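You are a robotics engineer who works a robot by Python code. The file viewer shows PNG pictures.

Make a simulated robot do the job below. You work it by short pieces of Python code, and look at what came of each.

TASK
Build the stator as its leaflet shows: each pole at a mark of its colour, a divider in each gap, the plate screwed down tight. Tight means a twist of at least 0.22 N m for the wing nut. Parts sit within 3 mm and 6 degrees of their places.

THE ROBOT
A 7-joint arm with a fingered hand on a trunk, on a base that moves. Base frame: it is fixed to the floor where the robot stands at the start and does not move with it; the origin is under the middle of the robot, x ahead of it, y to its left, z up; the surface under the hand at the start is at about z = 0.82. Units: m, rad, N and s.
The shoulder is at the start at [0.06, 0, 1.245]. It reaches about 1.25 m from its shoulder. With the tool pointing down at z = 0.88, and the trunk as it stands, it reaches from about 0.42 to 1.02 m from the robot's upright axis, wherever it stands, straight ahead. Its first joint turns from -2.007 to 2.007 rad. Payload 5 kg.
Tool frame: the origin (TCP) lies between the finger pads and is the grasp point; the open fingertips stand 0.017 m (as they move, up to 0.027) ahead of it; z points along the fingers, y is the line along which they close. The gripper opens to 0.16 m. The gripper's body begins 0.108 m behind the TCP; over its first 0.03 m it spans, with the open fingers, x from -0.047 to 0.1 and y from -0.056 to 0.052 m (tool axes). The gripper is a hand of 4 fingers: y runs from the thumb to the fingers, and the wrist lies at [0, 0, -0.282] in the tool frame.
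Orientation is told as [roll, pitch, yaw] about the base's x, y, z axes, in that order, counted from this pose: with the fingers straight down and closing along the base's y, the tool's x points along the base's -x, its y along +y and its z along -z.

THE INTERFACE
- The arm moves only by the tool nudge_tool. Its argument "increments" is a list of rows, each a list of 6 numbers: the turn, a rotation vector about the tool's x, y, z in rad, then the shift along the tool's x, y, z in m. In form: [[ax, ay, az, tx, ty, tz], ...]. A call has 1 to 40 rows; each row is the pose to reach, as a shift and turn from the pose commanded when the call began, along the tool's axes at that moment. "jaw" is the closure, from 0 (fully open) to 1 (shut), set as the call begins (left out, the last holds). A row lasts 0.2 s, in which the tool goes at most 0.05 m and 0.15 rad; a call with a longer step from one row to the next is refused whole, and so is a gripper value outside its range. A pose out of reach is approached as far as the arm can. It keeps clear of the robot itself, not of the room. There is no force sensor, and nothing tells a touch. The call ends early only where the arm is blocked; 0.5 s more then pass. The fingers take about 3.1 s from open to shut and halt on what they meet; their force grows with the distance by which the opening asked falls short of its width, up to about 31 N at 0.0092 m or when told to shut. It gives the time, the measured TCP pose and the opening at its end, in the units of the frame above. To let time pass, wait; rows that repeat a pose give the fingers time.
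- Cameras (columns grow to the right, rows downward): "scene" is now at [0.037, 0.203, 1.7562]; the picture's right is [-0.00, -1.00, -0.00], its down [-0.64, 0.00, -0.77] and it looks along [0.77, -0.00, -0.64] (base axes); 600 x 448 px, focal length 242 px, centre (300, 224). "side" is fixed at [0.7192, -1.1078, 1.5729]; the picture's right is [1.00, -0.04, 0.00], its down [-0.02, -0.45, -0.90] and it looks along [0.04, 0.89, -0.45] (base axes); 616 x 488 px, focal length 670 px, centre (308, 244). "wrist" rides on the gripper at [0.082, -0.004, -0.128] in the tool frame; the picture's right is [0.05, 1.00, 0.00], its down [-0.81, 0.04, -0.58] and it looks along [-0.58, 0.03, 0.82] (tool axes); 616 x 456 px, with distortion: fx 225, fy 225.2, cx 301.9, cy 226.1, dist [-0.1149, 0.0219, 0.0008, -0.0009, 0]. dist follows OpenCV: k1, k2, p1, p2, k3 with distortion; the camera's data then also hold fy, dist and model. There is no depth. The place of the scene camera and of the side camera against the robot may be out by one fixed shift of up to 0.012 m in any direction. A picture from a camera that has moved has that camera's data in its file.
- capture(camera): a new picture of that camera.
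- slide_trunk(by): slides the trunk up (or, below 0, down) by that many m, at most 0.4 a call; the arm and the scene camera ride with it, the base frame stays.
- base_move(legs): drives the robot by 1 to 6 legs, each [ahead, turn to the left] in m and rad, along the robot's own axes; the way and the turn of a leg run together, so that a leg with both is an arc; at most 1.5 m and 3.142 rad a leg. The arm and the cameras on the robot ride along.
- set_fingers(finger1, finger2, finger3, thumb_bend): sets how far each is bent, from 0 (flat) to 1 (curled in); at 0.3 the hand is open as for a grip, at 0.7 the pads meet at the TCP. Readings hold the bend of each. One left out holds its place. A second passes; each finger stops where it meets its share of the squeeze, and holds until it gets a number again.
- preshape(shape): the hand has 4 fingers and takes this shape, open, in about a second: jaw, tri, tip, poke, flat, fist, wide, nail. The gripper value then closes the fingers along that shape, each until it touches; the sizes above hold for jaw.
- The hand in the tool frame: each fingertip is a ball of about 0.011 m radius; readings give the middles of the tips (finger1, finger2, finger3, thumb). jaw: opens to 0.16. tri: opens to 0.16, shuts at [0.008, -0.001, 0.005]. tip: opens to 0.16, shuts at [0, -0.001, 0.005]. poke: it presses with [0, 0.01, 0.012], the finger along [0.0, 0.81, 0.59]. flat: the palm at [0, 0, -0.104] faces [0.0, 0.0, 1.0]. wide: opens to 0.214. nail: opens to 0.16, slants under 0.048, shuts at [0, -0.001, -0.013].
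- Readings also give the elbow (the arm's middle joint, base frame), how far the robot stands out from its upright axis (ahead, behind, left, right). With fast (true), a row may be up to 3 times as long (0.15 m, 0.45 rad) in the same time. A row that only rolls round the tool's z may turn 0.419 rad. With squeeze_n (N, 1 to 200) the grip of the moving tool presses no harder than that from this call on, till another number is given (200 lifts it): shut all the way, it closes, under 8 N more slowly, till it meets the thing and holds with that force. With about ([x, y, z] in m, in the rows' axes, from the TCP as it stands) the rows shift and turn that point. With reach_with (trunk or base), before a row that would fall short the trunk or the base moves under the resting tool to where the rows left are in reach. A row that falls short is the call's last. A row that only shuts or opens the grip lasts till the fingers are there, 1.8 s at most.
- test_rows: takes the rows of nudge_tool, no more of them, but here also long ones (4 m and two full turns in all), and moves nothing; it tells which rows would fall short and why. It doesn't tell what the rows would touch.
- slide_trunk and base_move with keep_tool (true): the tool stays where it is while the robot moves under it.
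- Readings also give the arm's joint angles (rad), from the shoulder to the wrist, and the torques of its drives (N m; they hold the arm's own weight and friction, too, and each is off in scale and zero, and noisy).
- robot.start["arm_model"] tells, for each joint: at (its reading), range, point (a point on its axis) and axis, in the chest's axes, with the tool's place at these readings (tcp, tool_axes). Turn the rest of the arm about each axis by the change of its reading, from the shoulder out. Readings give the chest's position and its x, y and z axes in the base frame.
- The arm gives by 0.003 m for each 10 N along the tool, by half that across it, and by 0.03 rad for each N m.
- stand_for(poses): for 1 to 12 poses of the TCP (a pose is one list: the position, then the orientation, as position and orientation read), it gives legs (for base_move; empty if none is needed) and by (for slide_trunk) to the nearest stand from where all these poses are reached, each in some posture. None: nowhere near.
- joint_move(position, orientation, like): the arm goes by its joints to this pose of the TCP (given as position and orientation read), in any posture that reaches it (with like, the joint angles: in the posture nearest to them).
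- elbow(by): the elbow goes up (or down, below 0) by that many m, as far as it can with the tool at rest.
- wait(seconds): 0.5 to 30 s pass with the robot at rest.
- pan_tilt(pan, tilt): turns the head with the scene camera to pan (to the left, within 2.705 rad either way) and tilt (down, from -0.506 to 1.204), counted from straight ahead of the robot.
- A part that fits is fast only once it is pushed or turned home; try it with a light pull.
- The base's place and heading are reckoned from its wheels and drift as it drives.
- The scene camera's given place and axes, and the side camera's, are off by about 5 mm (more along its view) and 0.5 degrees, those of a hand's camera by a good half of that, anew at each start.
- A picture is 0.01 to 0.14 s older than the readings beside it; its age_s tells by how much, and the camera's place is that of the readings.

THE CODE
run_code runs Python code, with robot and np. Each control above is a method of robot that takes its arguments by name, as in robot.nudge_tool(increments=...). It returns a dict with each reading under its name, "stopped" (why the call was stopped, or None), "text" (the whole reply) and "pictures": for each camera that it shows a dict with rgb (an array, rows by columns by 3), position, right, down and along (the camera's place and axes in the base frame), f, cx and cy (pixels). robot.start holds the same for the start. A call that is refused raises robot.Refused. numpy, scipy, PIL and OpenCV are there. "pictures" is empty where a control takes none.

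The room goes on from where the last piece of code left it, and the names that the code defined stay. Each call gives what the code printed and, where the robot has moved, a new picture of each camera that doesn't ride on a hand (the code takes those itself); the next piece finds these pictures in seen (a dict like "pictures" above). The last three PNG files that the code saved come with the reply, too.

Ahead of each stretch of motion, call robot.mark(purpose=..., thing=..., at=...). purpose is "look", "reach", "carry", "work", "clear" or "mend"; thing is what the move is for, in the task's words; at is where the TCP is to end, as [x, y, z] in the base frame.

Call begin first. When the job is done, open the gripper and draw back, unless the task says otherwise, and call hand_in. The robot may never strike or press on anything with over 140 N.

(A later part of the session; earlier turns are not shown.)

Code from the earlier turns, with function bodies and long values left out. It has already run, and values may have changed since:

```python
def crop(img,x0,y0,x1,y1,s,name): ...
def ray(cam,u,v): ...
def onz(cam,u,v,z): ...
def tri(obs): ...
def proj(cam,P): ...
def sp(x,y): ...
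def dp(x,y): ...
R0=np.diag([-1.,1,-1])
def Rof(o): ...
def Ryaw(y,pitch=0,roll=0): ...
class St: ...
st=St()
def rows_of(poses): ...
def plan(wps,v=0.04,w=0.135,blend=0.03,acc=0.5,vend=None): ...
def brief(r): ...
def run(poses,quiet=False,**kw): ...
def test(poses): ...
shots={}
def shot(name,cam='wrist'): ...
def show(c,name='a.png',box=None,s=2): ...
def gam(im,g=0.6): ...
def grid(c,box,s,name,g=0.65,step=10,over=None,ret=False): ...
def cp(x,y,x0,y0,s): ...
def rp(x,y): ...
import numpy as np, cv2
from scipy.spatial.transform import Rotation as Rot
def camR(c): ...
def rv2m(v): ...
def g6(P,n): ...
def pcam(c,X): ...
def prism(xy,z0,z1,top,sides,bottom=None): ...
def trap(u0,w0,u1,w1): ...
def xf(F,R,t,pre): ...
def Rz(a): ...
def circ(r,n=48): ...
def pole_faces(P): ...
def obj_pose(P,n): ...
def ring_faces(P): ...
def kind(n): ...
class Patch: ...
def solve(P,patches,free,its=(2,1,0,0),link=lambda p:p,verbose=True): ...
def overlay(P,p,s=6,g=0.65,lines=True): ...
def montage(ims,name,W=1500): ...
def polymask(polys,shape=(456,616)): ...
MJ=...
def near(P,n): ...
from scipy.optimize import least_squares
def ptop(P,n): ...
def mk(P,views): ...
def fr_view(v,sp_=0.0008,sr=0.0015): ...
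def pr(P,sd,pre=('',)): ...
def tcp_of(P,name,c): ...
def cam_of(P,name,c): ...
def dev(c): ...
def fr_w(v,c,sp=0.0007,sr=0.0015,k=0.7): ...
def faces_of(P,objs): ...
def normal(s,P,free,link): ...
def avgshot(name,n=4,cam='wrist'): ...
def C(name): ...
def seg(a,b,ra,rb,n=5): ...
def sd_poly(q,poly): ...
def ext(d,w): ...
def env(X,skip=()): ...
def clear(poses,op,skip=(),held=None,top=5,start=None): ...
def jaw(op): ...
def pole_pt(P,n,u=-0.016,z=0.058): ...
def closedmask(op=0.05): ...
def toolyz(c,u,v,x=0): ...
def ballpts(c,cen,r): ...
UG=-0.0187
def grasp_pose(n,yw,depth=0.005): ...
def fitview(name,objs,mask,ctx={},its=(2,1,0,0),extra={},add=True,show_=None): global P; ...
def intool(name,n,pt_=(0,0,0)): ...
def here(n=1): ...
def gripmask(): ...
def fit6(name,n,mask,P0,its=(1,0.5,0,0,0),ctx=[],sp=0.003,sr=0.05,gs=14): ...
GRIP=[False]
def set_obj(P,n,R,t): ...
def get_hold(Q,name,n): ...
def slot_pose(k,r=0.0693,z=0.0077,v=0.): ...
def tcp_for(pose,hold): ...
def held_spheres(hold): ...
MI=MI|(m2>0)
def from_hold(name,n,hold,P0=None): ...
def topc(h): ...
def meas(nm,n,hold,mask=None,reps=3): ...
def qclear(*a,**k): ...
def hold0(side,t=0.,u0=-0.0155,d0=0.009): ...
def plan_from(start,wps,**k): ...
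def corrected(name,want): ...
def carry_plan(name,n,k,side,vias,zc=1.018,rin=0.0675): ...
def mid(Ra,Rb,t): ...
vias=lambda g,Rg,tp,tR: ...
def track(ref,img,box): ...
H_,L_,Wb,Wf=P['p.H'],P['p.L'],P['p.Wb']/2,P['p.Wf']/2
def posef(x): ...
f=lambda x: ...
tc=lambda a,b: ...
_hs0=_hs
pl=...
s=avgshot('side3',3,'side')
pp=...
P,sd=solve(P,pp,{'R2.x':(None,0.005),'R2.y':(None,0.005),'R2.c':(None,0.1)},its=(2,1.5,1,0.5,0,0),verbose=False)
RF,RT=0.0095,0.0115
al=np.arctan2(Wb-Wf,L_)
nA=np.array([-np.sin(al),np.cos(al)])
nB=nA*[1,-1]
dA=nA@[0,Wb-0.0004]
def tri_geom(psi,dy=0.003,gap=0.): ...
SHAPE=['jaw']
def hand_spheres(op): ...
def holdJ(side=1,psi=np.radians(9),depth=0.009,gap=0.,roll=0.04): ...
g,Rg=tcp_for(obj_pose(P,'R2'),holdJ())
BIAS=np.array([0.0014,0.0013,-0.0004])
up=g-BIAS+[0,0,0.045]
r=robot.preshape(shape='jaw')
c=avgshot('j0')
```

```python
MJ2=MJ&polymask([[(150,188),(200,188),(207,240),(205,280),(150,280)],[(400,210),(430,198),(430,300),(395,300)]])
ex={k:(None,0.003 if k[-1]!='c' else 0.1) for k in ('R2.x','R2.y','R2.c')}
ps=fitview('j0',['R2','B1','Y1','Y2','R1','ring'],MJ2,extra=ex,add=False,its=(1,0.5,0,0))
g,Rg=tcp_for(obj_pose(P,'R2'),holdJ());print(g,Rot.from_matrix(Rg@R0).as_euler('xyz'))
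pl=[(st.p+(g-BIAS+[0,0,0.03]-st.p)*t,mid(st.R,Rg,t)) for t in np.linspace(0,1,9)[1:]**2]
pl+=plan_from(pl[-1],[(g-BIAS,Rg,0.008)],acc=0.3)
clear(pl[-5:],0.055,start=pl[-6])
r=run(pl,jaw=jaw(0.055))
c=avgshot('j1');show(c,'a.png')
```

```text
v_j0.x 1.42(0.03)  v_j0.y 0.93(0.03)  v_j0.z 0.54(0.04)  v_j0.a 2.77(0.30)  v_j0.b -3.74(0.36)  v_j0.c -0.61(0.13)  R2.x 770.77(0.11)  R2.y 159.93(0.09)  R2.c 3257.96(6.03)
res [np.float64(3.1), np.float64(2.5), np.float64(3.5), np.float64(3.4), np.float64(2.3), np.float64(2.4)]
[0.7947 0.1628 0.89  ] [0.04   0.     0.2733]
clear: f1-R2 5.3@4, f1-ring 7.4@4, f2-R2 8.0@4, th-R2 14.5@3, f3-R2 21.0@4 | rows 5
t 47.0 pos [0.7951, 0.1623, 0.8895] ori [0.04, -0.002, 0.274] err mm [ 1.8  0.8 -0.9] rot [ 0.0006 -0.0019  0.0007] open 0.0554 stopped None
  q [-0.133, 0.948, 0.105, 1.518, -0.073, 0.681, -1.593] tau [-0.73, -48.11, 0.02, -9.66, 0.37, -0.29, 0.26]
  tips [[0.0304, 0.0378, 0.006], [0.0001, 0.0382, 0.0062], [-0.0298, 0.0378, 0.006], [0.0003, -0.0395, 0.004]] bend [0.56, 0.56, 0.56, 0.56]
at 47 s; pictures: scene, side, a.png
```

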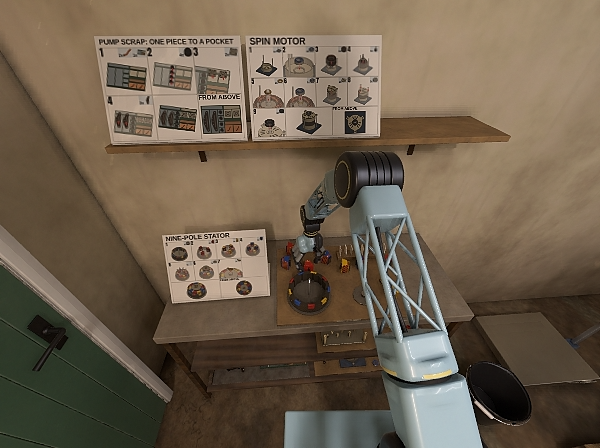

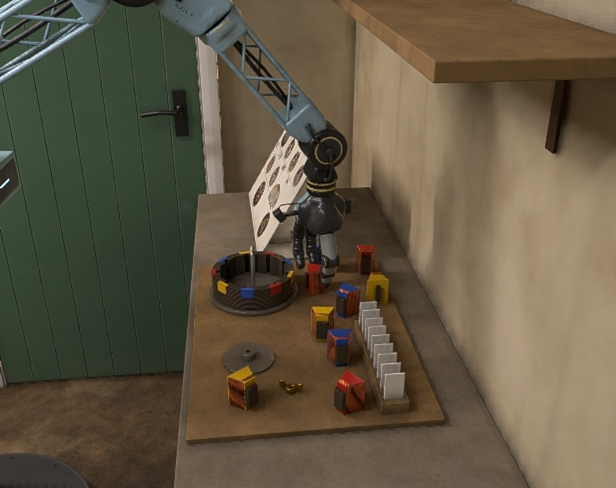

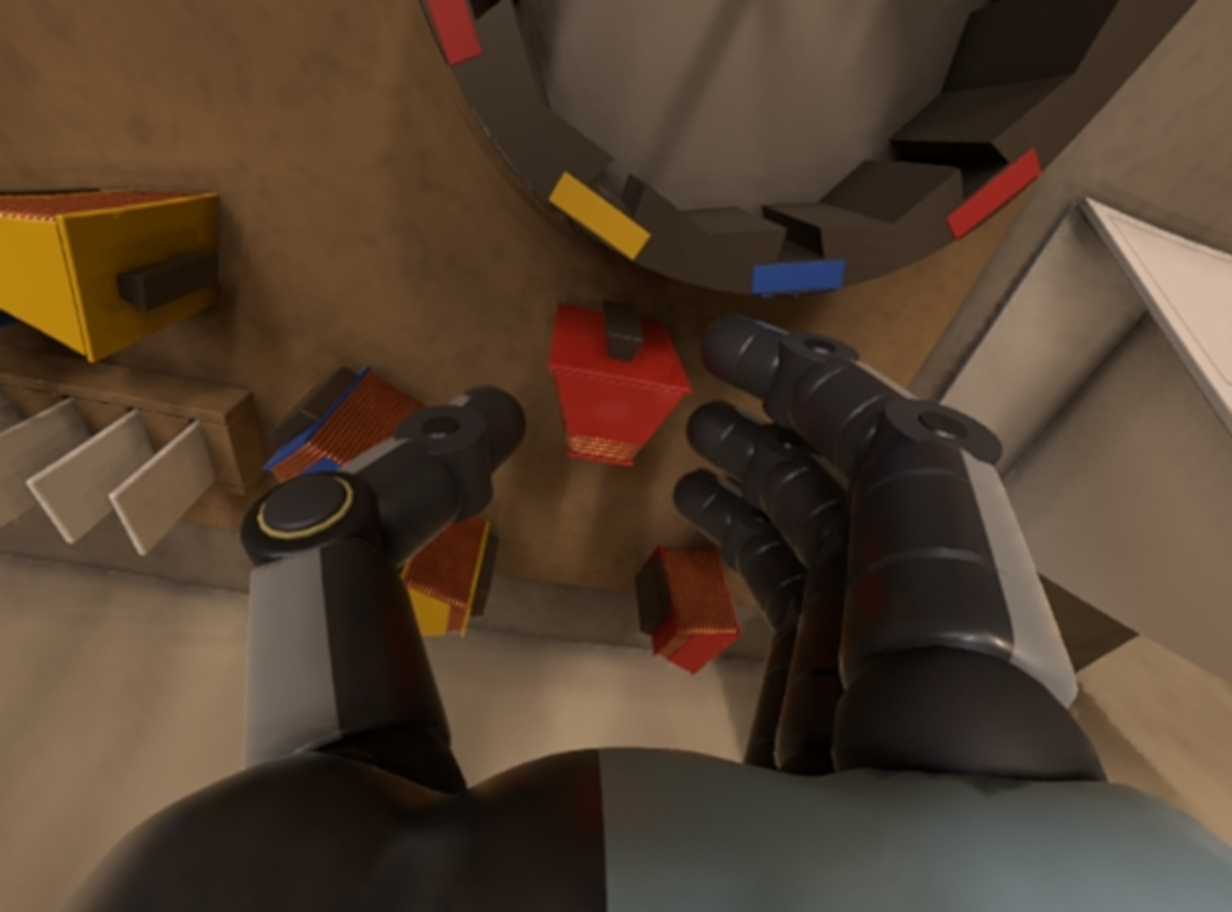

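```python
def jawmask(op=0.055):
    d=(0.055-op)/2*225/0.157
    return polymask([[(118,400),(118,255),(140,233),(175,228),(197+d/2,205),(238+d,190),(260+d,196),(266+d,215),(250+d,240),(248+d,258),(208+d/2,285),(234,400)],
      [(370,400),(383,315),(357-d,285),(333-d,250),(338-d,235),(340-d,208),(356-d,197),(347-d*1.1,176),(355-d*1.1,158),(372-d*1.1,153),(428-d,170),(460,195),(503,215),(505,250),(545,350),(560,400)],[(0,456),(120,370),(560,370),(616,440),(616,456)]])
ex={k:(None,0.002 if k[-1]!='c' else 0.05) for k in ('R2.x','R2.y','R2.c')}
ps=fitview('j1',['R2','Y2','R1','ring'],jawmask(),extra=ex,add=False,its=(1,0.5,0,0))
h=get_hold(P,'j1','R2');hj=holdJ();print(topc(h),topc(hj),h[0][:,0],hj[0][:,0])
g,Rg=corrected('j1',tcp_for(obj_pose(P,'R2'),hj));print(g-st.p)
r=run([(g,Rg)]*8,jaw=jaw(0.018))
c=avgshot('j2');grid(c,(200,110,440,290),6,'a.png',step=10,g=0.55)
```

```text
v_j1.x 1.65(0.01)  v_j1.y 0.91(0.02)  v_j1.z -1.50(0.03)  v_j1.a 1.49(0.23)  v_j1.b -2.78(0.32)  v_j1.c 0.76(0.09)  R2.x 770.78(0.07)  R2.y 159.75(0.07)  R2.c 3252.93(3.93)
res [np.float64(2.8), np.float64(3.0), np.float64(2.8), np.float64(2.1)]
[0.0055 0.0009 0.0009] [0.0053 0.0007 0.002 ] [0.9868 0.162  0.0036] [0.9877 0.1562 0.0062]
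[-0.0002  0.0001  0.0011]
t 49.0 pos [0.7958, 0.1619, 0.8918] ori [0.04, 0.002, 0.269] err mm [2.7 0.3 0.3] rot [ 0.001  -0.0009  0.0015] open 0.0237 stopped None
  q [-0.131, 0.946, 0.106, 1.515, -0.072, 0.691, -1.59] tau [-1.67, -47.6, 1.39, -9.17, 0.48, -0.11, 0.24]
  tips [[0.0303, 0.0169, 0.0057], [-0.0006, 0.0273, 0.0065], [-0.0302, 0.0143, 0.0043], [-0.0003, -0.022, 0.0028]] bend [0.67, 0.62, 0.69, 0.64]
at 49 s; pictures: scene, side, a.png
```

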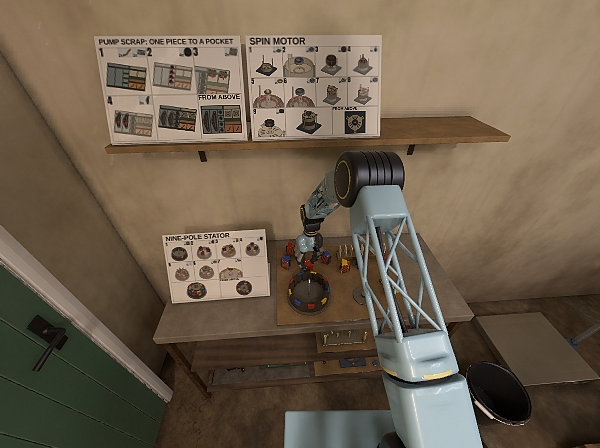

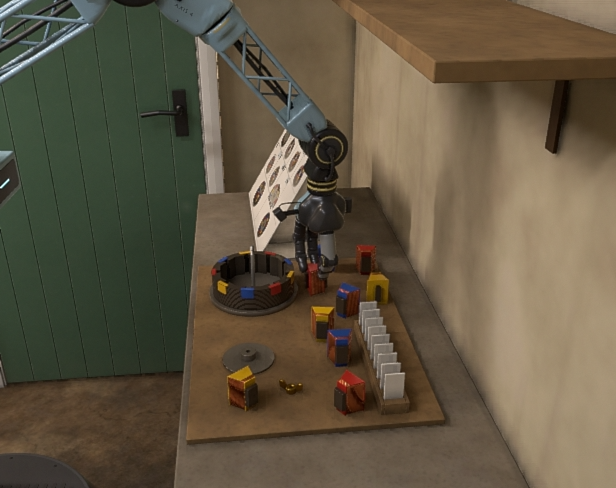

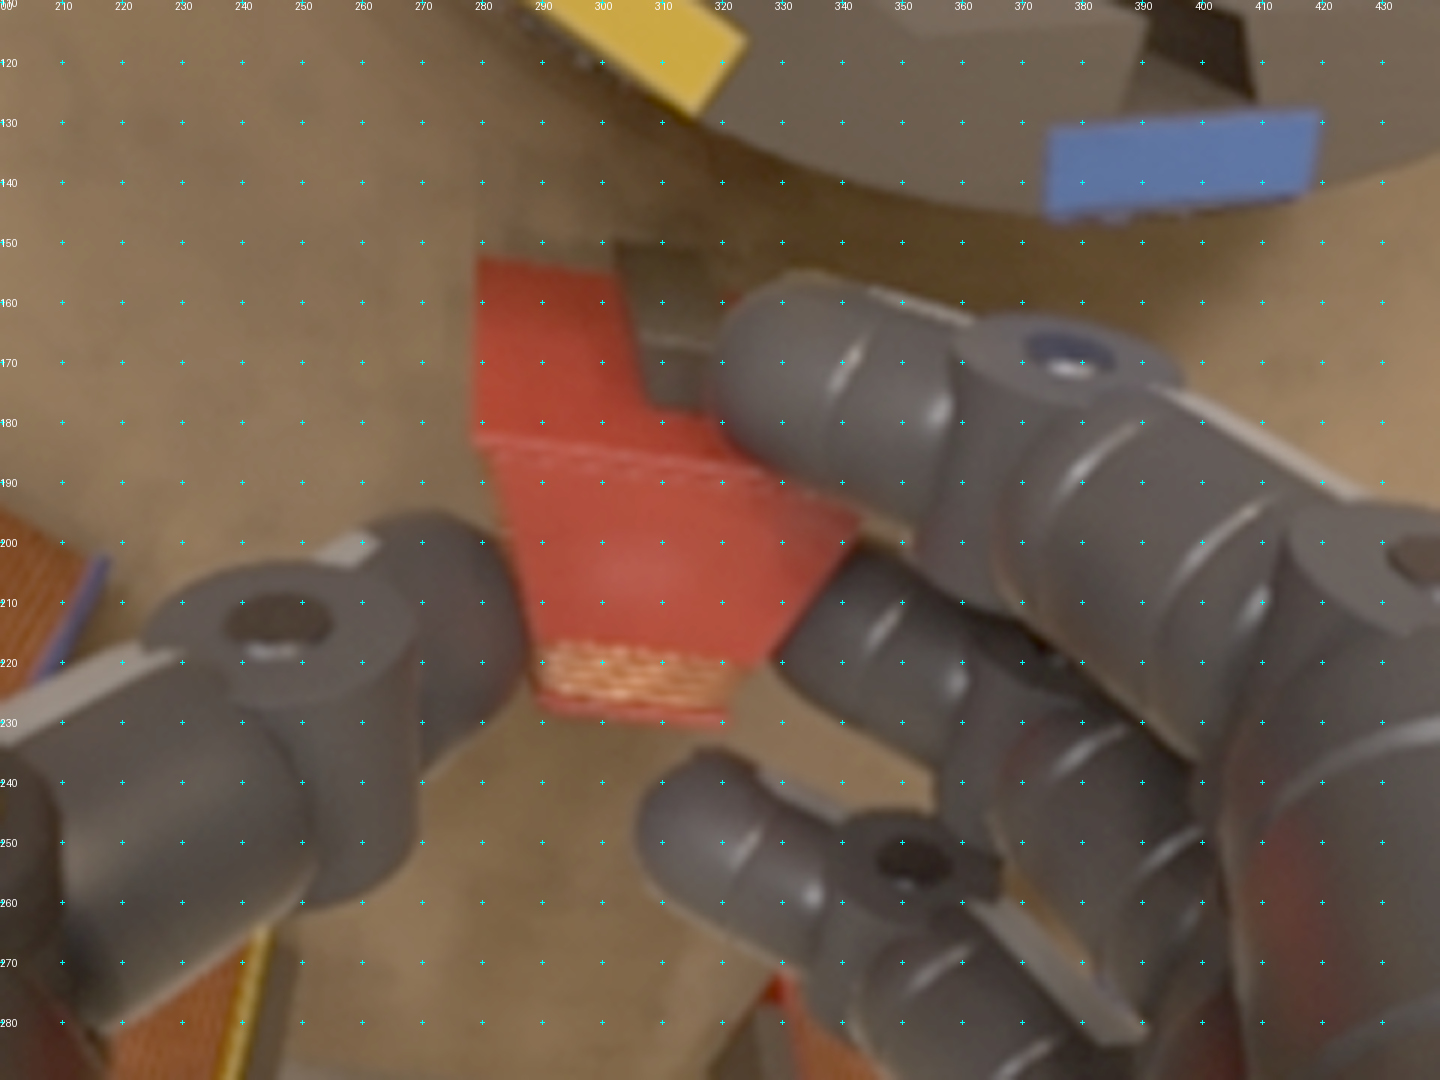

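```python
MG=polymask([[(118,400),(118,255),(140,233),(200,218),(222,202),(252,195),(272,191),(284,197),(290,212),(287,230),(272,242),(271,258),(225,285),(234,400)],
      [(370,400),(365,300),(330,274),(304,255),(302,240),(316,232),(330,235),(326,220),(340,199),(346,193),(328,190),(316,177),(318,160),(333,152),(400,162),(440,195),(490,215),(505,250),(545,350),(560,400)],[(0,456),(120,370),(560,370),(616,440),(616,456)]])
ps=fitview('j2',['Y2','ring'],MG,add=False,its=(1,0.5,0,0))
hold,Q,p=meas('j2','R2',hj,MG);print({k:round(Q[k],4) for k in Q if k.startswith('R2.')});i1=overlay(Q,p,7)
robot.mark(purpose='carry',thing='red pole',at=[0.604,0.159,0.905])
r=run([(st.p+[0,0,z],st.R) for z in (0.002,0.007,0.015)])
c=avgshot('j3');ps=fitview('j3',['Y2','ring'],MG,add=False,its=(1,0.5,0,0))
hold,Q,p=meas('j3','R2',hold,MG);print({k:round(Q[k],4) for k in Q if k.startswith('R2.')})
montage([i1,overlay(Q,p,7)],'a.png')
```

```text
v_j2.x 1.83(0.01)  v_j2.y 0.78(0.02)  v_j2.z -0.58(0.05)  v_j2.a 2.85(0.31)  v_j2.b 2.25(0.46)  v_j2.c 1.52(0.10)
res [np.float64(2.8), np.float64(2.1)]
j2 49.0 [  5.67   4.07   2.03  23.29  86.58 129.48] 0.0237 res 2.9
{'R2.x': np.float64(0.7714), 'R2.y': np.float64(0.1603), 'R2.c': np.float64(-3.0018), 'R2.z': np.float64(0.0007), 'R2.a': np.float64(-0.0375), 'R2.b': np.float64(-0.0299)}
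t 50.1 pos [0.7946, 0.1628, 0.9059] ori [0.04, 0.001, 0.269] err mm [ 1.5  1.2 -0.6] rot [ 0.0012 -0.0018  0.0015] open 0.0226 stopped None
  q [-0.129, 0.922, 0.11, 1.522, -0.073, 0.707, -1.588] tau [-1.46, -50.02, -0.49, -11.0, 0.5, -0.22, 0.25]
  tips [[0.0303, 0.0169, 0.0057], [-0.0002, 0.0261, 0.007], [-0.0302, 0.0143, 0.0043], [-0.0003, -0.022, 0.0028]] bend [0.67, 0.62, 0.69, 0.65]
v_j3.x 1.83(0.01)  v_j3.y 0.04(0.03)  v_j3.z -0.38(0.05)  v_j3.a 0.41(0.34)  v_j3.b 2.46(0.49)  v_j3.c 1.87(0.11)
res [np.float64(3.4), np.float64(2.1)]
j3 50.1 [  5.31   3.53   3.56  26.    82.31 145.38] 0.0226 res 2.9
{'R2.x': np.float64(0.7719), 'R2.y': np.float64(0.1596), 'R2.c': np.float64(-3.0175), 'R2.z': np.float64(0.0143), 'R2.a': np.float64(-0.0351), 'R2.b': np.float64(-0.0311)}
at 50 s; pictures: scene, side, a.png
```

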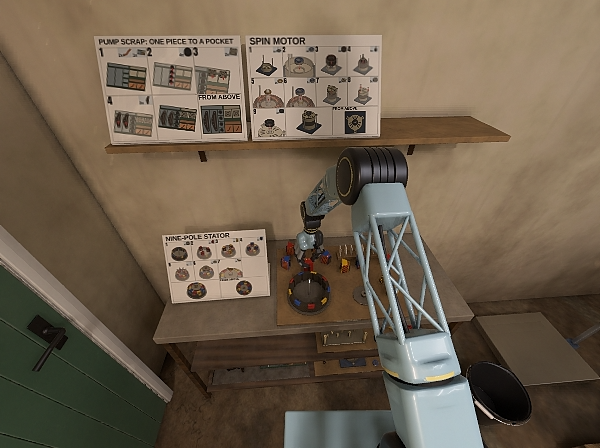

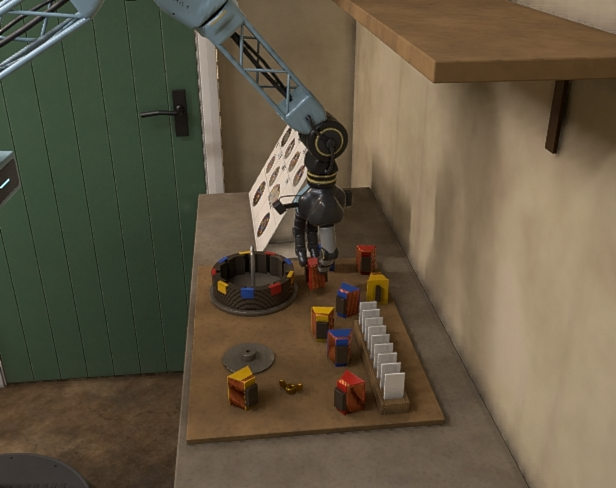

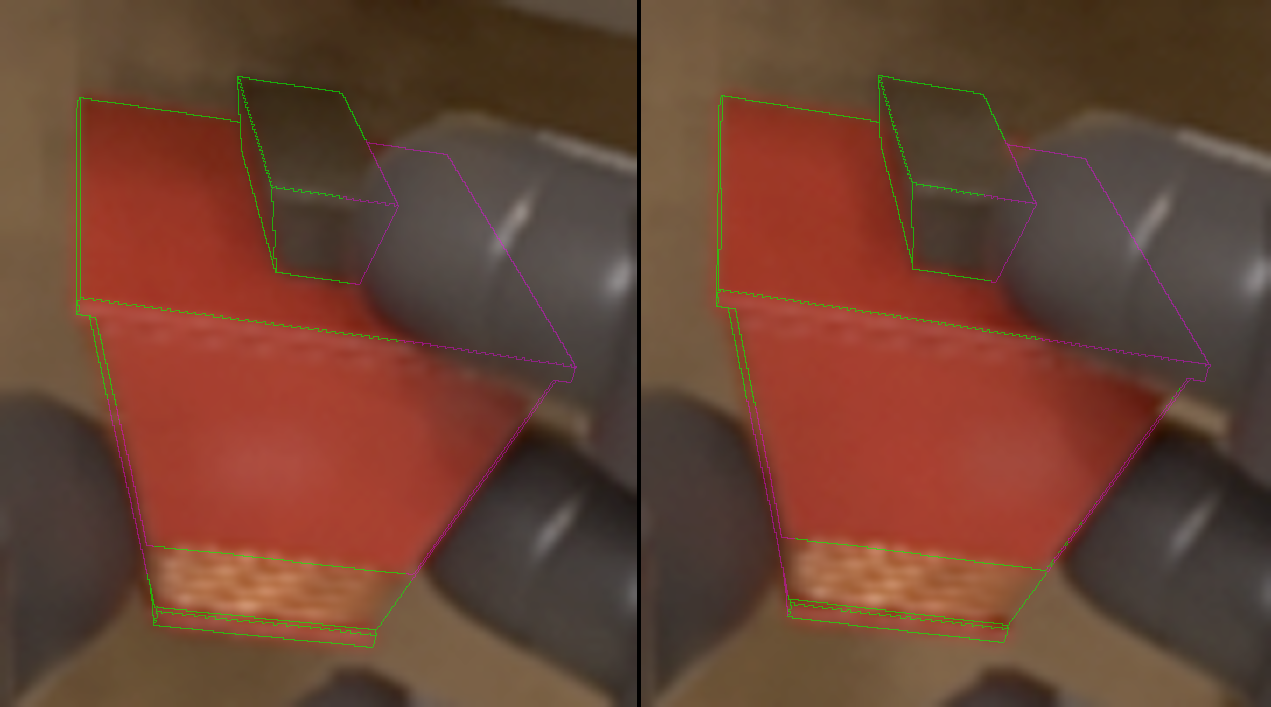

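```python
r=robot.wait(seconds=0.5);st.last=r;brief(r)
c=avgshot('j4');ps=fitview('j4',['Y2','ring'],MG,add=False,its=(1,0.5,0,0))
hold,Q,p=meas('j4','R2',hold,MG);print({k:round(Q[k],4) for k in Q if k.startswith('R2.')})
d=shots['j4']['rgb'].astype(float)-shots['j3']['rgb'];d2=shots['j3']['rgb'].astype(float)-shots['j2']['rgb']
montage([cv2.resize(np.clip(128+4*x,0,255).astype(np.uint8)[130:270,240:400],None,fx=4,fy=4) for x in (d2,d)],'a.png')
```

```text
t 50.6 pos [0.7947, 0.1627, 0.9058] ori [0.04, 0.001, 0.269] err mm [ 1.6  1.1 -0.7] rot [ 0.0012 -0.0018  0.0015] open 0.0211 stopped None
  q [-0.129, 0.922, 0.11, 1.52, -0.073, 0.707, -1.588] tau [-1.33, -49.4, 0.01, -9.53, 0.49, -0.3, 0.31]
  tips [[0.0302, 0.0171, 0.0063], [-0.0002, 0.0261, 0.007], [-0.0302, 0.0143, 0.0043], [-0.0003, -0.022, 0.0028]] bend [0.67, 0.62, 0.69, 0.65]
v_j4.x 2.08(0.02)  v_j4.y 0.05(0.02)  v_j4.z -0.66(0.05)  v_j4.a 0.53(0.32)  v_j4.b 2.81(0.51)  v_j4.c 1.87(0.10)
res [np.float64(3.3), np.float64(2.1)]
j4 50.6 [  5.11   3.19   4.48  25.3   78.66 142.81] 0.0211 res 2.9
{'R2.x': np.float64(0.7723), 'R2.y': np.float64(0.1595), 'R2.c': np.float64(-3.0149), 'R2.z': np.float64(0.0131), 'R2.a': np.float64(-0.0316), 'R2.b': np.float64(-0.0291)}
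at 51 s; pictures: scene, side, a.png
```

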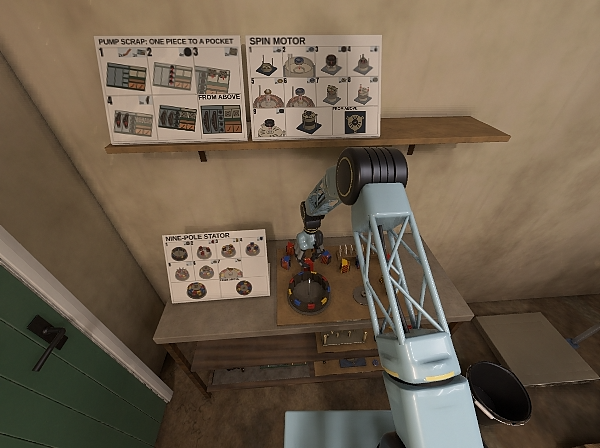

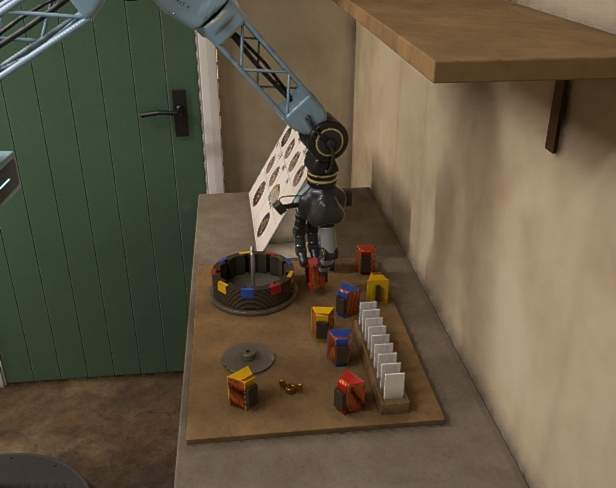

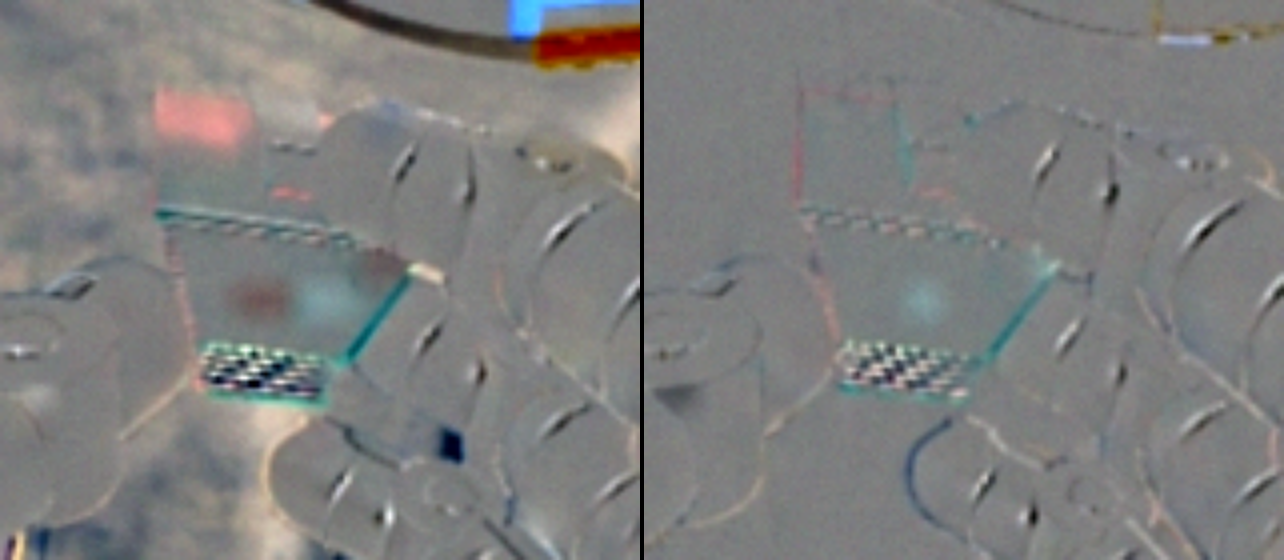

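```python
HS={}
def hh(topv,ang,side=1):
    z=np.array([ang[0],ang[1],-1.]);z/=np.linalg.norm(z);u=np.array([np.sqrt(1-ang[2]**2),ang[2],0]);u-=z*(u@z);u/=np.linalg.norm(u);R=np.c_[u,np.cross(z,u),z];return R,np.array(topv)-R@np.array([UG,0,P['p.H']-0.006])
D={'g1d':[2.56,0.58,4.52,8.46,8.83,16.57],'g2c':[1.7,-0.25,3.08,12.04,5.42,19.7],'l1':[2.96,0.14,3.96,16.58,21.85,20.73],'l2':[3.81,-0.05,4.31,25.93,25.64,19.29],'l3':[5.08,-0.03,4.9,42.26,31,24.98],'j2':[5.67,4.07,2.03,23.29,86.58,129.48],'j3':[5.31,3.53,3.56,26,82.31,145.38],'j4':[5.11,3.19,4.48,25.3,78.66,142.81]}
def track2(ref,img,box,m_=14):
    x0,y0,x1,y1=box;f=lambda i:cv2.cvtColor(gam(i,0.6),cv2.COLOR_RGB2GRAY).astype(np.float32)
    hp=lambda z:cv2.resize(z-cv2.GaussianBlur(z,(0,0),4),None,fx=6,fy=6,interpolation=cv2.INTER_CUBIC)
    A=hp(f(ref))[y0*6:y1*6,x0*6:x1*6];B=hp(f(img))[(y0-4)*6:(y1+4)*6,(x0-m_)*6:(x1+m_)*6]
    m=cv2.matchTemplate(B,A,cv2.TM_CCOEFF_NORMED);j,i=np.unravel_index(m.argmax(),m.shape);return i/6-m_,j/6-4,m.max()
for n,d in D.items():
    d=np.array(d)/1e3;R_,t_=hh(d[:3],d[3:])
    a=track2(shots['l1']['rgb'],shots[n]['rgb'],(230,205,252,222));b=track2(shots['l1']['rgb'],shots[n]['rgb'],(334,206,352,226))
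    th=np.array([0,-0.0255+a[0]*0.00068,0.003]);f2=np.array([0,0.0224+b[0]*0.00070,0.006])
    qa=R_.T@(th-t_);qb=R_.T@(f2-t_);da=nA@qa[:2]-dA;db=nB@qb[:2]-dA
    print(n,np.round(a,2),np.round(b,2),'thumb %.2f finger %.2f sum %.2f'%(da*1e3,db*1e3,(da+db)*1e3),'depth',np.round((P['p.H']-np.array([qa[2],qb[2]]))*1e3,1),shots[n]['rd']['opening'])
```

```text
g1d [-0.33 -0.5   0.98] [ 2.   -0.33  0.98] thumb 11.42 finger 8.31 sum 19.74 depth [4.7 7.3] 0.0282
g2c [-1.67 -0.17  0.98] [0.5  0.   0.99] thumb 11.23 finger 7.78 sum 19.02 depth [6.1 8.8] 0.03
l1 [0. 0. 1.] [0. 0. 1.] thumb 10.94 finger 7.55 sum 18.49 depth [5.6 7.6] 0.0289
l2 [0.   0.   0.99] [-0.67  0.    0.99] thumb 11.03 finger 7.59 sum 18.62 depth [5.4 7.2] 0.0282
l3 [1.33 0.   0.99] [-1.33  0.    0.99] thumb 10.63 finger 7.55 sum 18.18 depth [5.1 6.6] 0.0272
j2 [6.67 0.5  0.89] [ 6.17 -1.33  0.75] thumb 11.12 finger 8.62 sum 19.74 depth [9.3 8.1] 0.0237
j3 [6.83 0.   0.92] [ 5.33 -1.33  0.78] thumb 10.54 finger 8.22 sum 18.76 depth [7.6 6.7] 0.0226
j4 [ 6.33 -0.17  0.92] [ 5.17 -2.    0.76] thumb 10.58 finger 8.29 sum 18.87 depth [6.6 5.9] 0.0211
at 51 s; pictures: none, as the robot has not moved
```

```python
for n in ('j2','j3','j4'):
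    d=np.array(D[n])/1e3;R_,t_=hh(d[:3],d[3:]);T=shots[n]['rd']['fingertips']
    print(n,[np.round(R_.T@(np.array(q)-t_)*1e3,1) for q in T])
    print('   f1 track',np.round(track2(shots['j2']['rgb'],shots[n]['rgb'],(334,160,362,186)),2),'f3',np.round(track2(shots['j2']['rgb'],shots[n]['rgb'],(316,242,340,264)),2),'f2',np.round(track2(shots['j2']['rgb'],shots[n]['rgb'],(340,206,362,228)),2),'th',np.round(track2(shots['j2']['rgb'],shots[n]['rgb'],(235,205,258,222)),2))
ca=C('j4');ptc,Rtc=tcp_of(P,'j4',shots['j4'])
grid(ca,(250,135,380,270),10,'a.png',g=0.5,step=0,over=[ballpts(ca,ptc+Rtc@np.array(t),rr) for t,rr in zip(shots['j4']['rd']['fingertips'],(0.0095,0.0095,0.0095,0.0115))])
s=avgshot('side4',6,'side');grid(s,(285,225,350,300),12,'b.png',g=0.5)
```

```text
j2 [array([ 7.5, -9.8, 50.6]), array([-21.8, -24.1,  49.9]), array([-52.9, -14.9,  50.3]), array([-27.9,  24.9,  49.4])]
   f1 track [0. 0. 1.] f3 [0. 0. 1.] f2 [0. 0. 1.] th [0. 0. 1.]
j3 [array([ 8. , -9.7, 52.1]), array([-20.8, -23.3,  50.8]), array([-52.3, -15.8,  51.8]), array([-27.9,  24.4,  51. ])]
   f1 track [-0.5  -0.17  0.99] f3 [1.   0.   0.99] f2 [-0.67 -0.17  0.99] th [ 0.   -0.33  0.98]
j4 [array([  8.1, -10.3,  52.4]), array([-20.7, -23.6,  51.7]), array([-52.1, -16. ,  52.7]), array([-27.6,  24.2,  52.1])]
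   f1 track [-1.   -0.5   0.98] f3 [0.17 0.   0.99] f2 [-1.17 -0.5   0.99] th [-0.33 -0.5   0.98]
at 51 s; pictures: a.png, b.png
```

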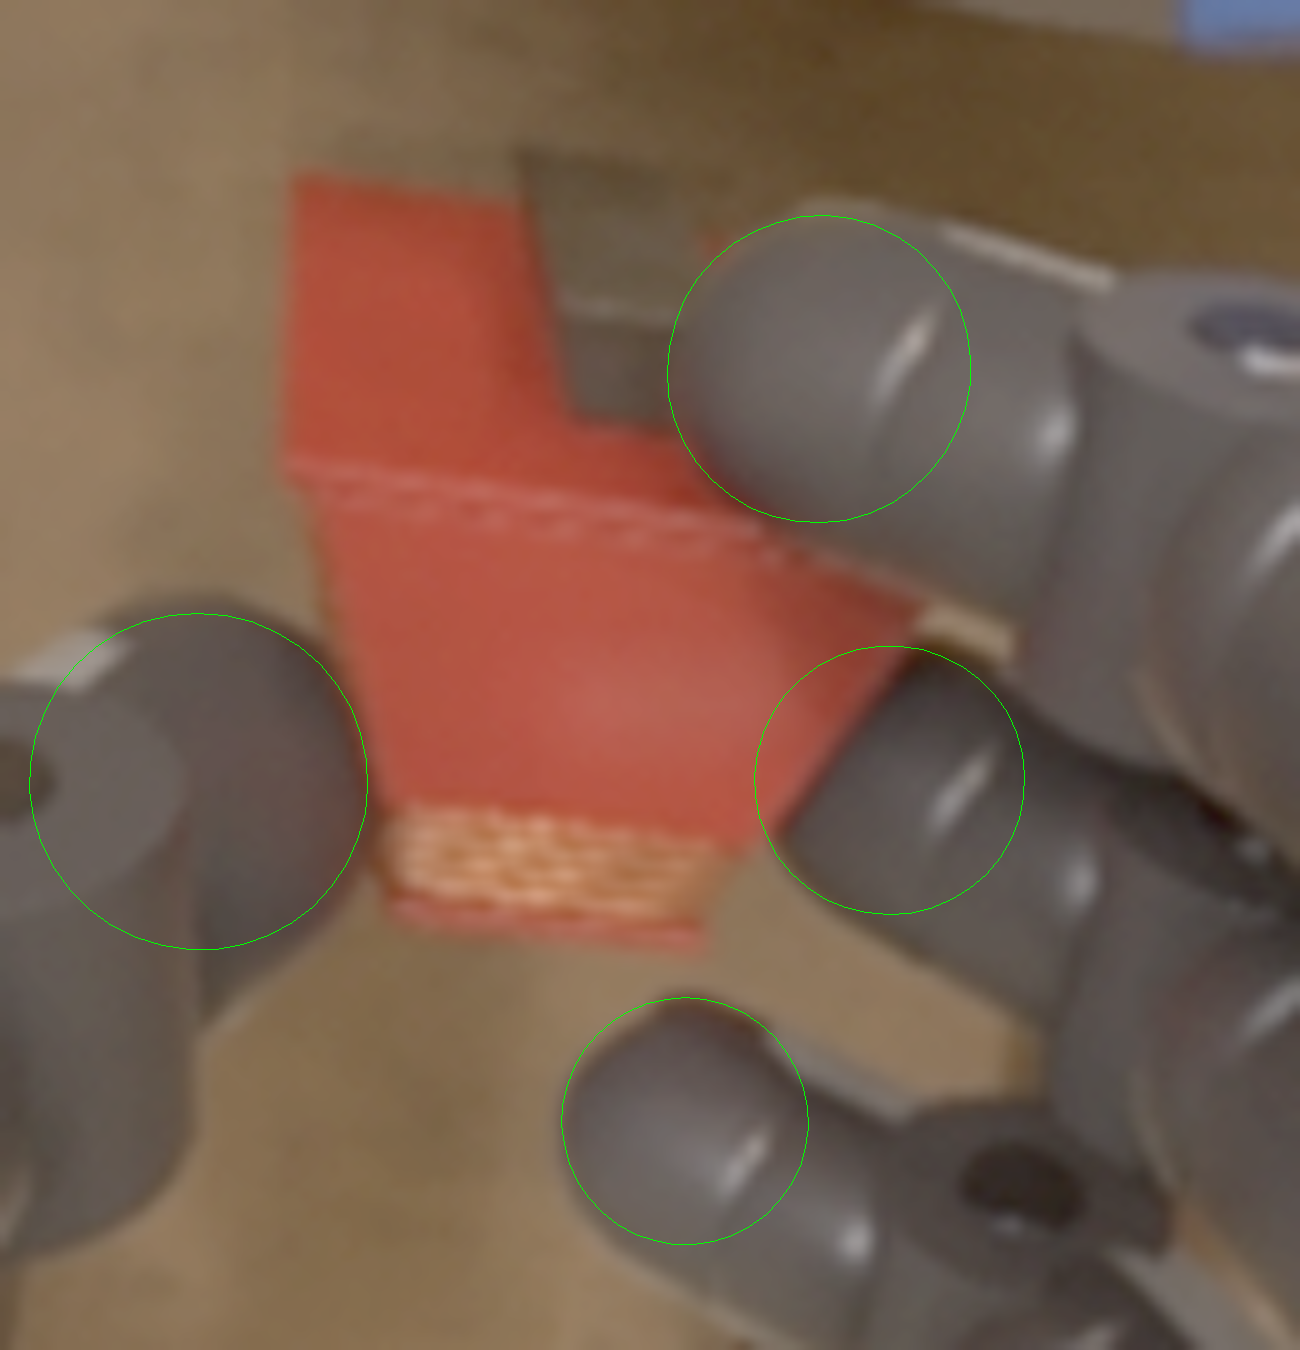

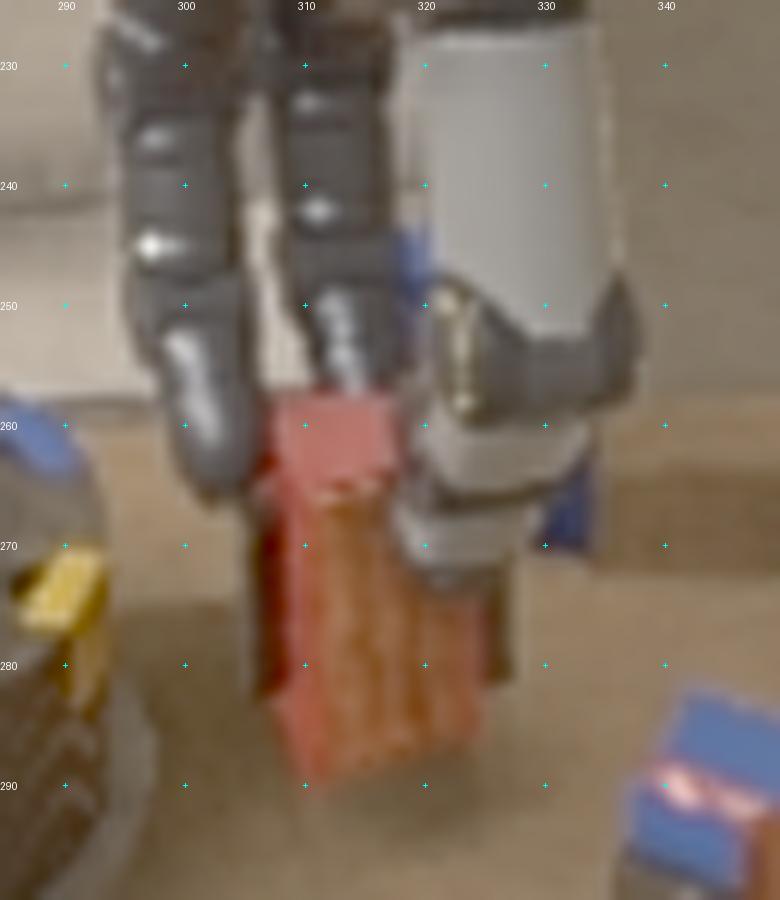

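```python
robot.mark(purpose='mend',thing='red pole',at=[float(a) for a in st.p+[0,0,-0.021]])
r=run([(st.p+[0,0,-0.007],st.R),(st.p+[0,0,-0.012],st.R)],quiet=True)
P.update({k:Q[k] for k in Q if k.startswith('R2.')});P['R2.a']=P['R2.b']=P['R2.z']=0
def holdJ(side=1,psi=np.radians(4),depth=0.015,gap=0.,roll=0.04,y0=0.002):
    C_=tri_geom(psi,dy=0.0045,gap=gap)[0]
    z=np.array([0,roll,-1.]);z/=np.linalg.norm(z);u=np.array([side*np.cos(psi),np.sin(psi),0.]);u-=z*(u@z);u/=np.linalg.norm(u)
    R=np.c_[u,np.cross(z,u),z];return R,np.array([0,y0,0.005])-R@np.array([C_[0],side*C_[1],P['p.H']-depth])
hj=holdJ();g,Rg=tcp_for(obj_pose(P,'R2'),hj);print(g-BIAS-st.p);clear([(g,Rg)],0.044,start=(g,Rg))
r=run(here(3)+plan([(g-BIAS,Rg,0.004)],acc=0.8),jaw=jaw(0.044))
c=avgshot('j5')
ex={k:(None,0.002 if k[-1]!='c' else 0.05) for k in ('R2.x','R2.y','R2.c')}
ps=fitview('j5',['R2','Y2','R1','ring'],jawmask(0.044),extra=ex,add=False,its=(1.5,1,0.5,0,0),show_='a.png')
h=get_hold(P,'j5','R2');print(topc(h),topc(hj),h[0][:,0],hj[0][:,0])
```

```text
[ 0.0005 -0.0024 -0.0101]
clear: f1-R2 0.6@0, f2-R2 3.6@0, th-R2 9.3@0, f1-ring 11.6@0, f3-R2 14.0@0 | rows 1
t 54.0 pos [0.7948, 0.1589, 0.8835] ori [0.041, 0.002, 0.202] err mm [ 1.3 -0.3 -0.9] rot [0.0006 0.0022 0.0056] open 0.0439 stopped None
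  q [-0.147, 0.953, 0.077, 1.517, -0.037, 0.677, -1.552] tau [-2.14, -47.52, 0.12, -9.88, 0.48, -0.37, 0.35]
  tips [[0.0307, 0.0326, 0.0066], [0.0002, 0.0326, 0.0072], [-0.0296, 0.0317, 0.0063], [-0.0008, -0.0349, 0.0043]] bend [0.59, 0.59, 0.59, 0.59]
v_j5.x 1.36(0.01)  v_j5.y -0.56(0.02)  v_j5.z -0.62(0.03)  v_j5.a 0.86(0.22)  v_j5.b 3.67(0.30)  v_j5.c 4.45(0.09)  R2.x 769.93(0.07)  R2.y 161.32(0.08)  R2.c -3046.52(3.85)
res [np.float64(2.9), np.float64(2.9), np.float64(2.6), np.float64(2.1)]
[ 0.0053  0.0058 -0.004 ] [ 0.0037  0.0023 -0.004 ] [0.9944 0.1054 0.0078] [0.9976 0.0696 0.0028]
at 54 s; pictures: scene, side, a.png
```

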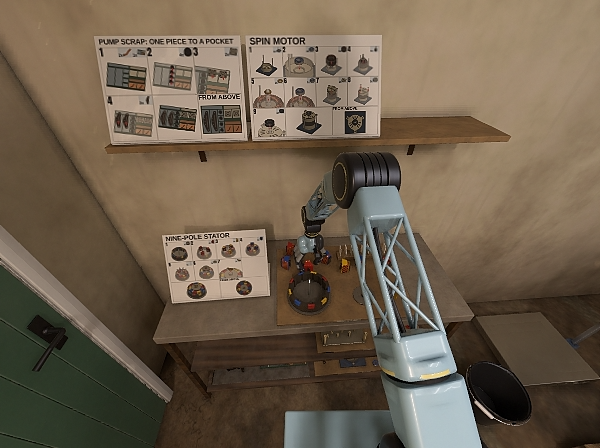

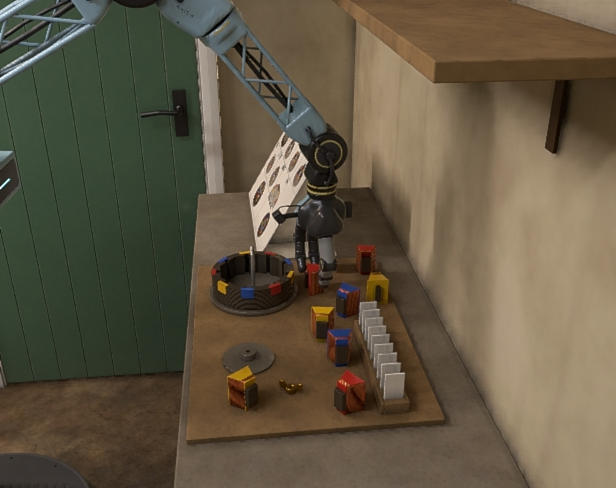

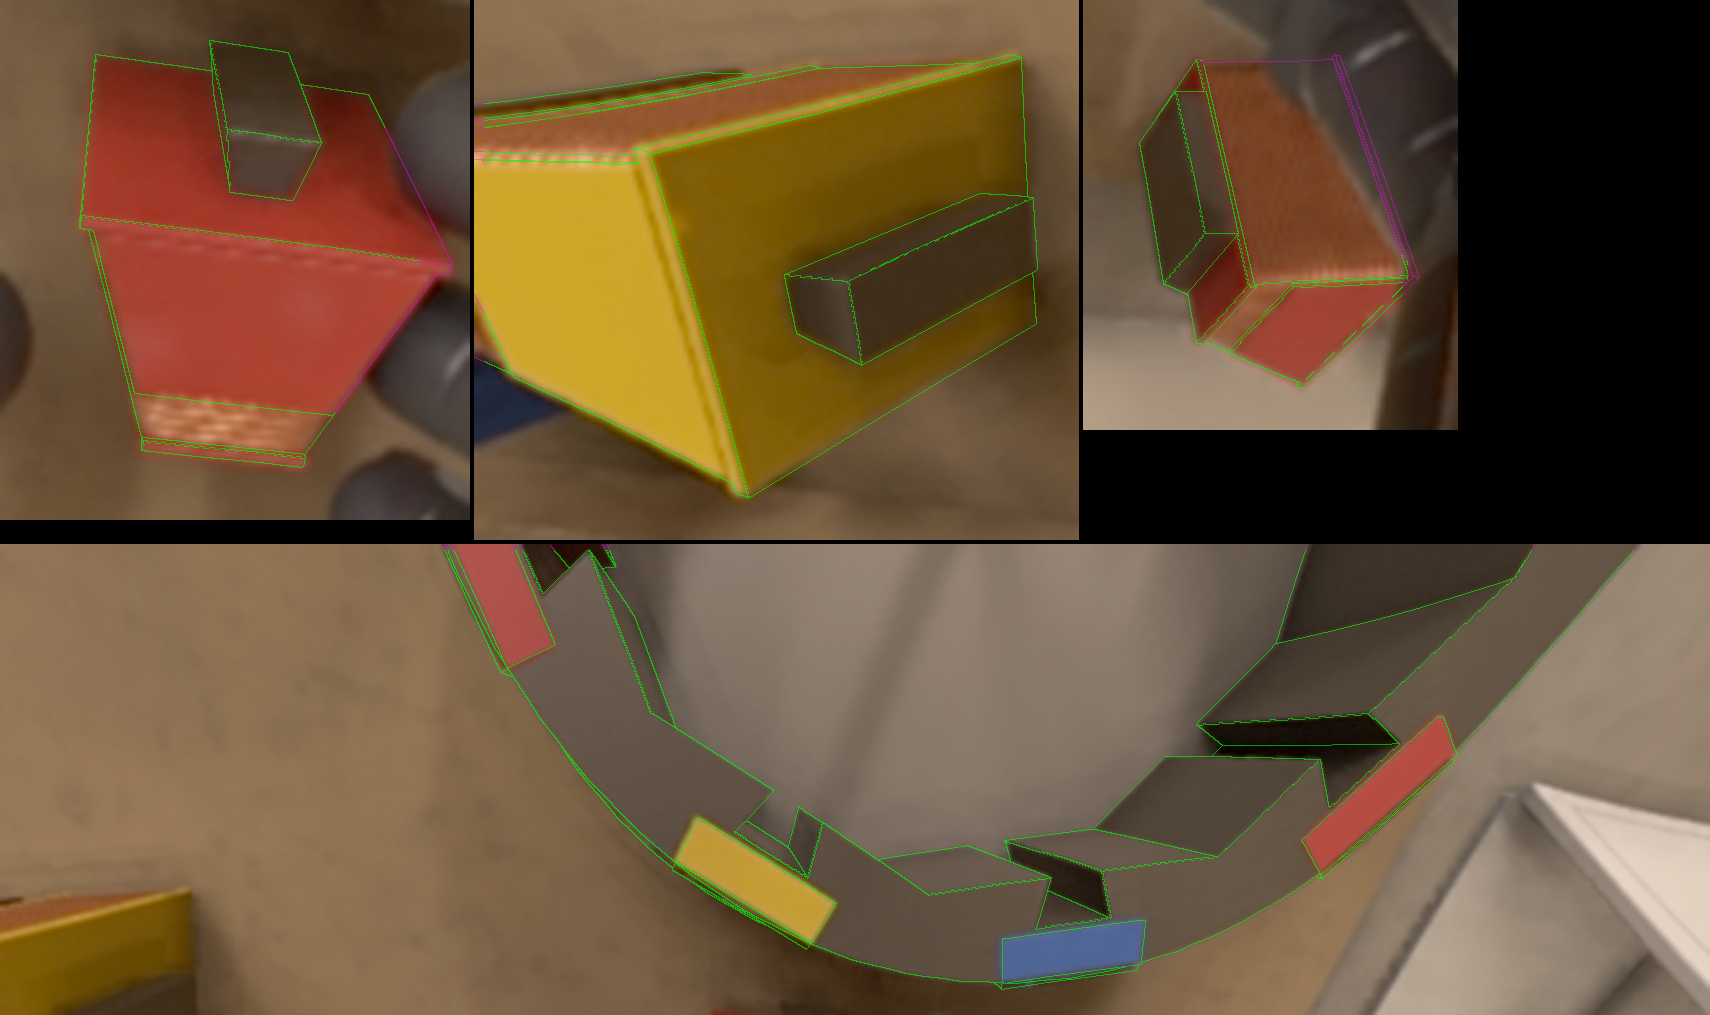

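```python
g,Rg=corrected('j5',tcp_for(obj_pose(P,'R2'),hj));print(g-st.p)
r=run([(g,Rg)]*9,jaw=jaw(0.018))
c=avgshot('j6');ps=fitview('j6',['Y2','ring'],MG,add=False,its=(1,0.5,0,0))
hold,Q,p=meas('j6','R2',hj,MG);print({k:round(Q[k],4) for k in Q if k.startswith('R2.')});i1=overlay(Q,p,7)
def tips_in(h,nm): print([np.round(h[0].T@(np.array(q)-h[1])*1e3,1) for q in shots[nm]['rd']['fingertips']])
tips_in(hold,'j6');montage([i1],'a.png')
```

```text
[-0.0023  0.0029  0.0002]
t 55.9 pos [0.7922, 0.162, 0.8836] ori [0.039, -0.005, 0.164] err mm [ 1.  -0.1 -1. ] rot [ 0.0008 -0.0015  0.0036] open 0.0242 stopped None
  q [-0.157, 0.946, 0.068, 1.531, -0.026, 0.66, -1.517] tau [-2.3, -48.16, -0.3, -8.77, 0.51, -0.06, 0.17]
  tips [[0.0304, 0.019, 0.0046], [0.0003, 0.0272, 0.0071], [-0.0297, 0.015, 0.0042], [0.0006, -0.0228, 0.0027]] bend [0.66, 0.62, 0.69, 0.64]
v_j6.x 1.52(0.01)  v_j6.y -0.67(0.02)  v_j6.z -1.41(0.04)  v_j6.a 0.62(0.28)  v_j6.b 3.02(0.43)  v_j6.c 2.58(0.10)
res [np.float64(2.9), np.float64(2.1)]
j6 55.9 [ 4.19  3.97 -5.41  8.69 60.64 62.91] 0.0242 res 3.1
{'R2.x': np.float64(0.7701), 'R2.y': np.float64(0.1616), 'R2.c': np.float64(-3.0415), 'R2.z': np.float64(0.0005), 'R2.a': np.float64(-0.0194), 'R2.b': np.float64(-0.0125)}
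[array([  8.5, -13.9,  43.7]), array([-21. , -24.1,  41.4]), array([-51.7, -13.7,  43.3]), array([-23.8,  26. ,  42.8])]
at 56 s; pictures: scene, side, a.png
```

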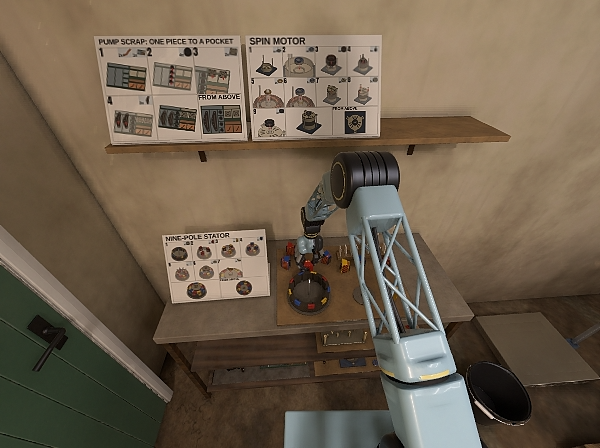

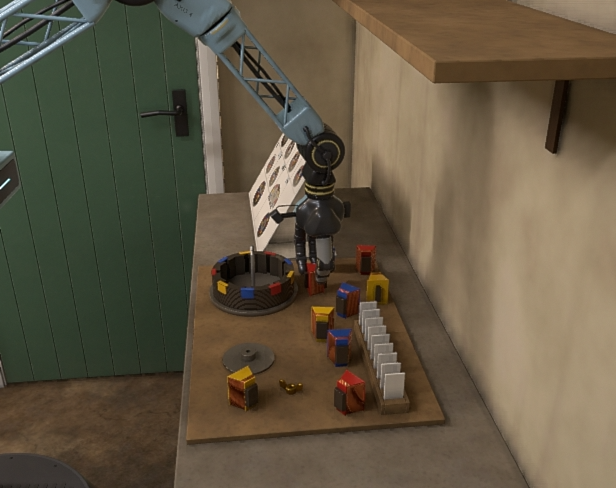

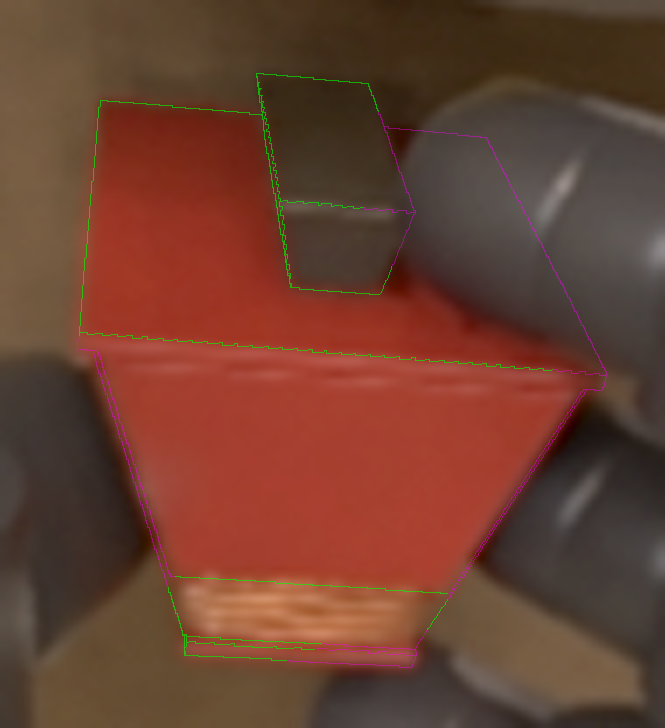

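```python
robot.mark(purpose='carry',thing='red pole',at=[0.604,0.159,0.908])
r=run([(st.p+[0,0,z],st.R) for z in (0.003,0.009,0.016)])
c=avgshot('j7');ps=fitview('j7',['Y2','ring'],MG,add=False,its=(1,0.5,0,0))
hold,Q,p=meas('j7','R2',hold,MG);print({k:round(Q[k],4) for k in Q if k.startswith('R2.')});tips_in(hold,'j7')
d2=shots['j7']['rgb'].astype(float)-shots['j6']['rgb']
montage([overlay(Q,p,6),cv2.resize(np.clip(128+4*d2,0,255).astype(np.uint8)[130:270,240:400],None,fx=4,fy=4)],'a.png')
```

```text
t 57.0 pos [0.7928, 0.1628, 0.9016] ori [0.037, -0.005, 0.164] err mm [1.6 0.7 1. ] rot [-0.0012 -0.0018  0.0036] open 0.0227 stopped None
  q [-0.157, 0.922, 0.07, 1.539, -0.03, 0.675, -1.513] tau [-1.17, -49.75, -0.2, -10.48, 0.37, -0.39, 0.32]
  tips [[0.0304, 0.019, 0.0046], [0.0003, 0.0272, 0.0071], [-0.0296, 0.0124, 0.0023], [-0.0007, -0.0214, 0.0032]] bend [0.66, 0.61, 0.7, 0.65]
v_j7.x 0.49(0.01)  v_j7.y -0.19(0.02)  v_j7.z -1.34(0.05)  v_j7.a -1.03(0.30)  v_j7.b 2.83(0.51)  v_j7.c 2.89(0.11)
res [np.float64(3.5), np.float64(2.2)]
j7 57.0 [  4.04   5.56  -4.49  11.04 102.15  45.92] 0.0227 res 3.2
{'R2.x': np.float64(0.7694), 'R2.y': np.float64(0.1611), 'R2.c': np.float64(-3.0239), 'R2.z': np.float64(0.0157), 'R2.a': np.float64(-0.0617), 'R2.b': np.float64(-0.0219)}
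[array([  8.4, -13.1,  45.1]), array([-21.3, -22.9,  43.2]), array([-51.9,  -9. ,  46.1]), array([-24.5,  25.8,  42.1])]
at 57 s; pictures: scene, side, a.png
```

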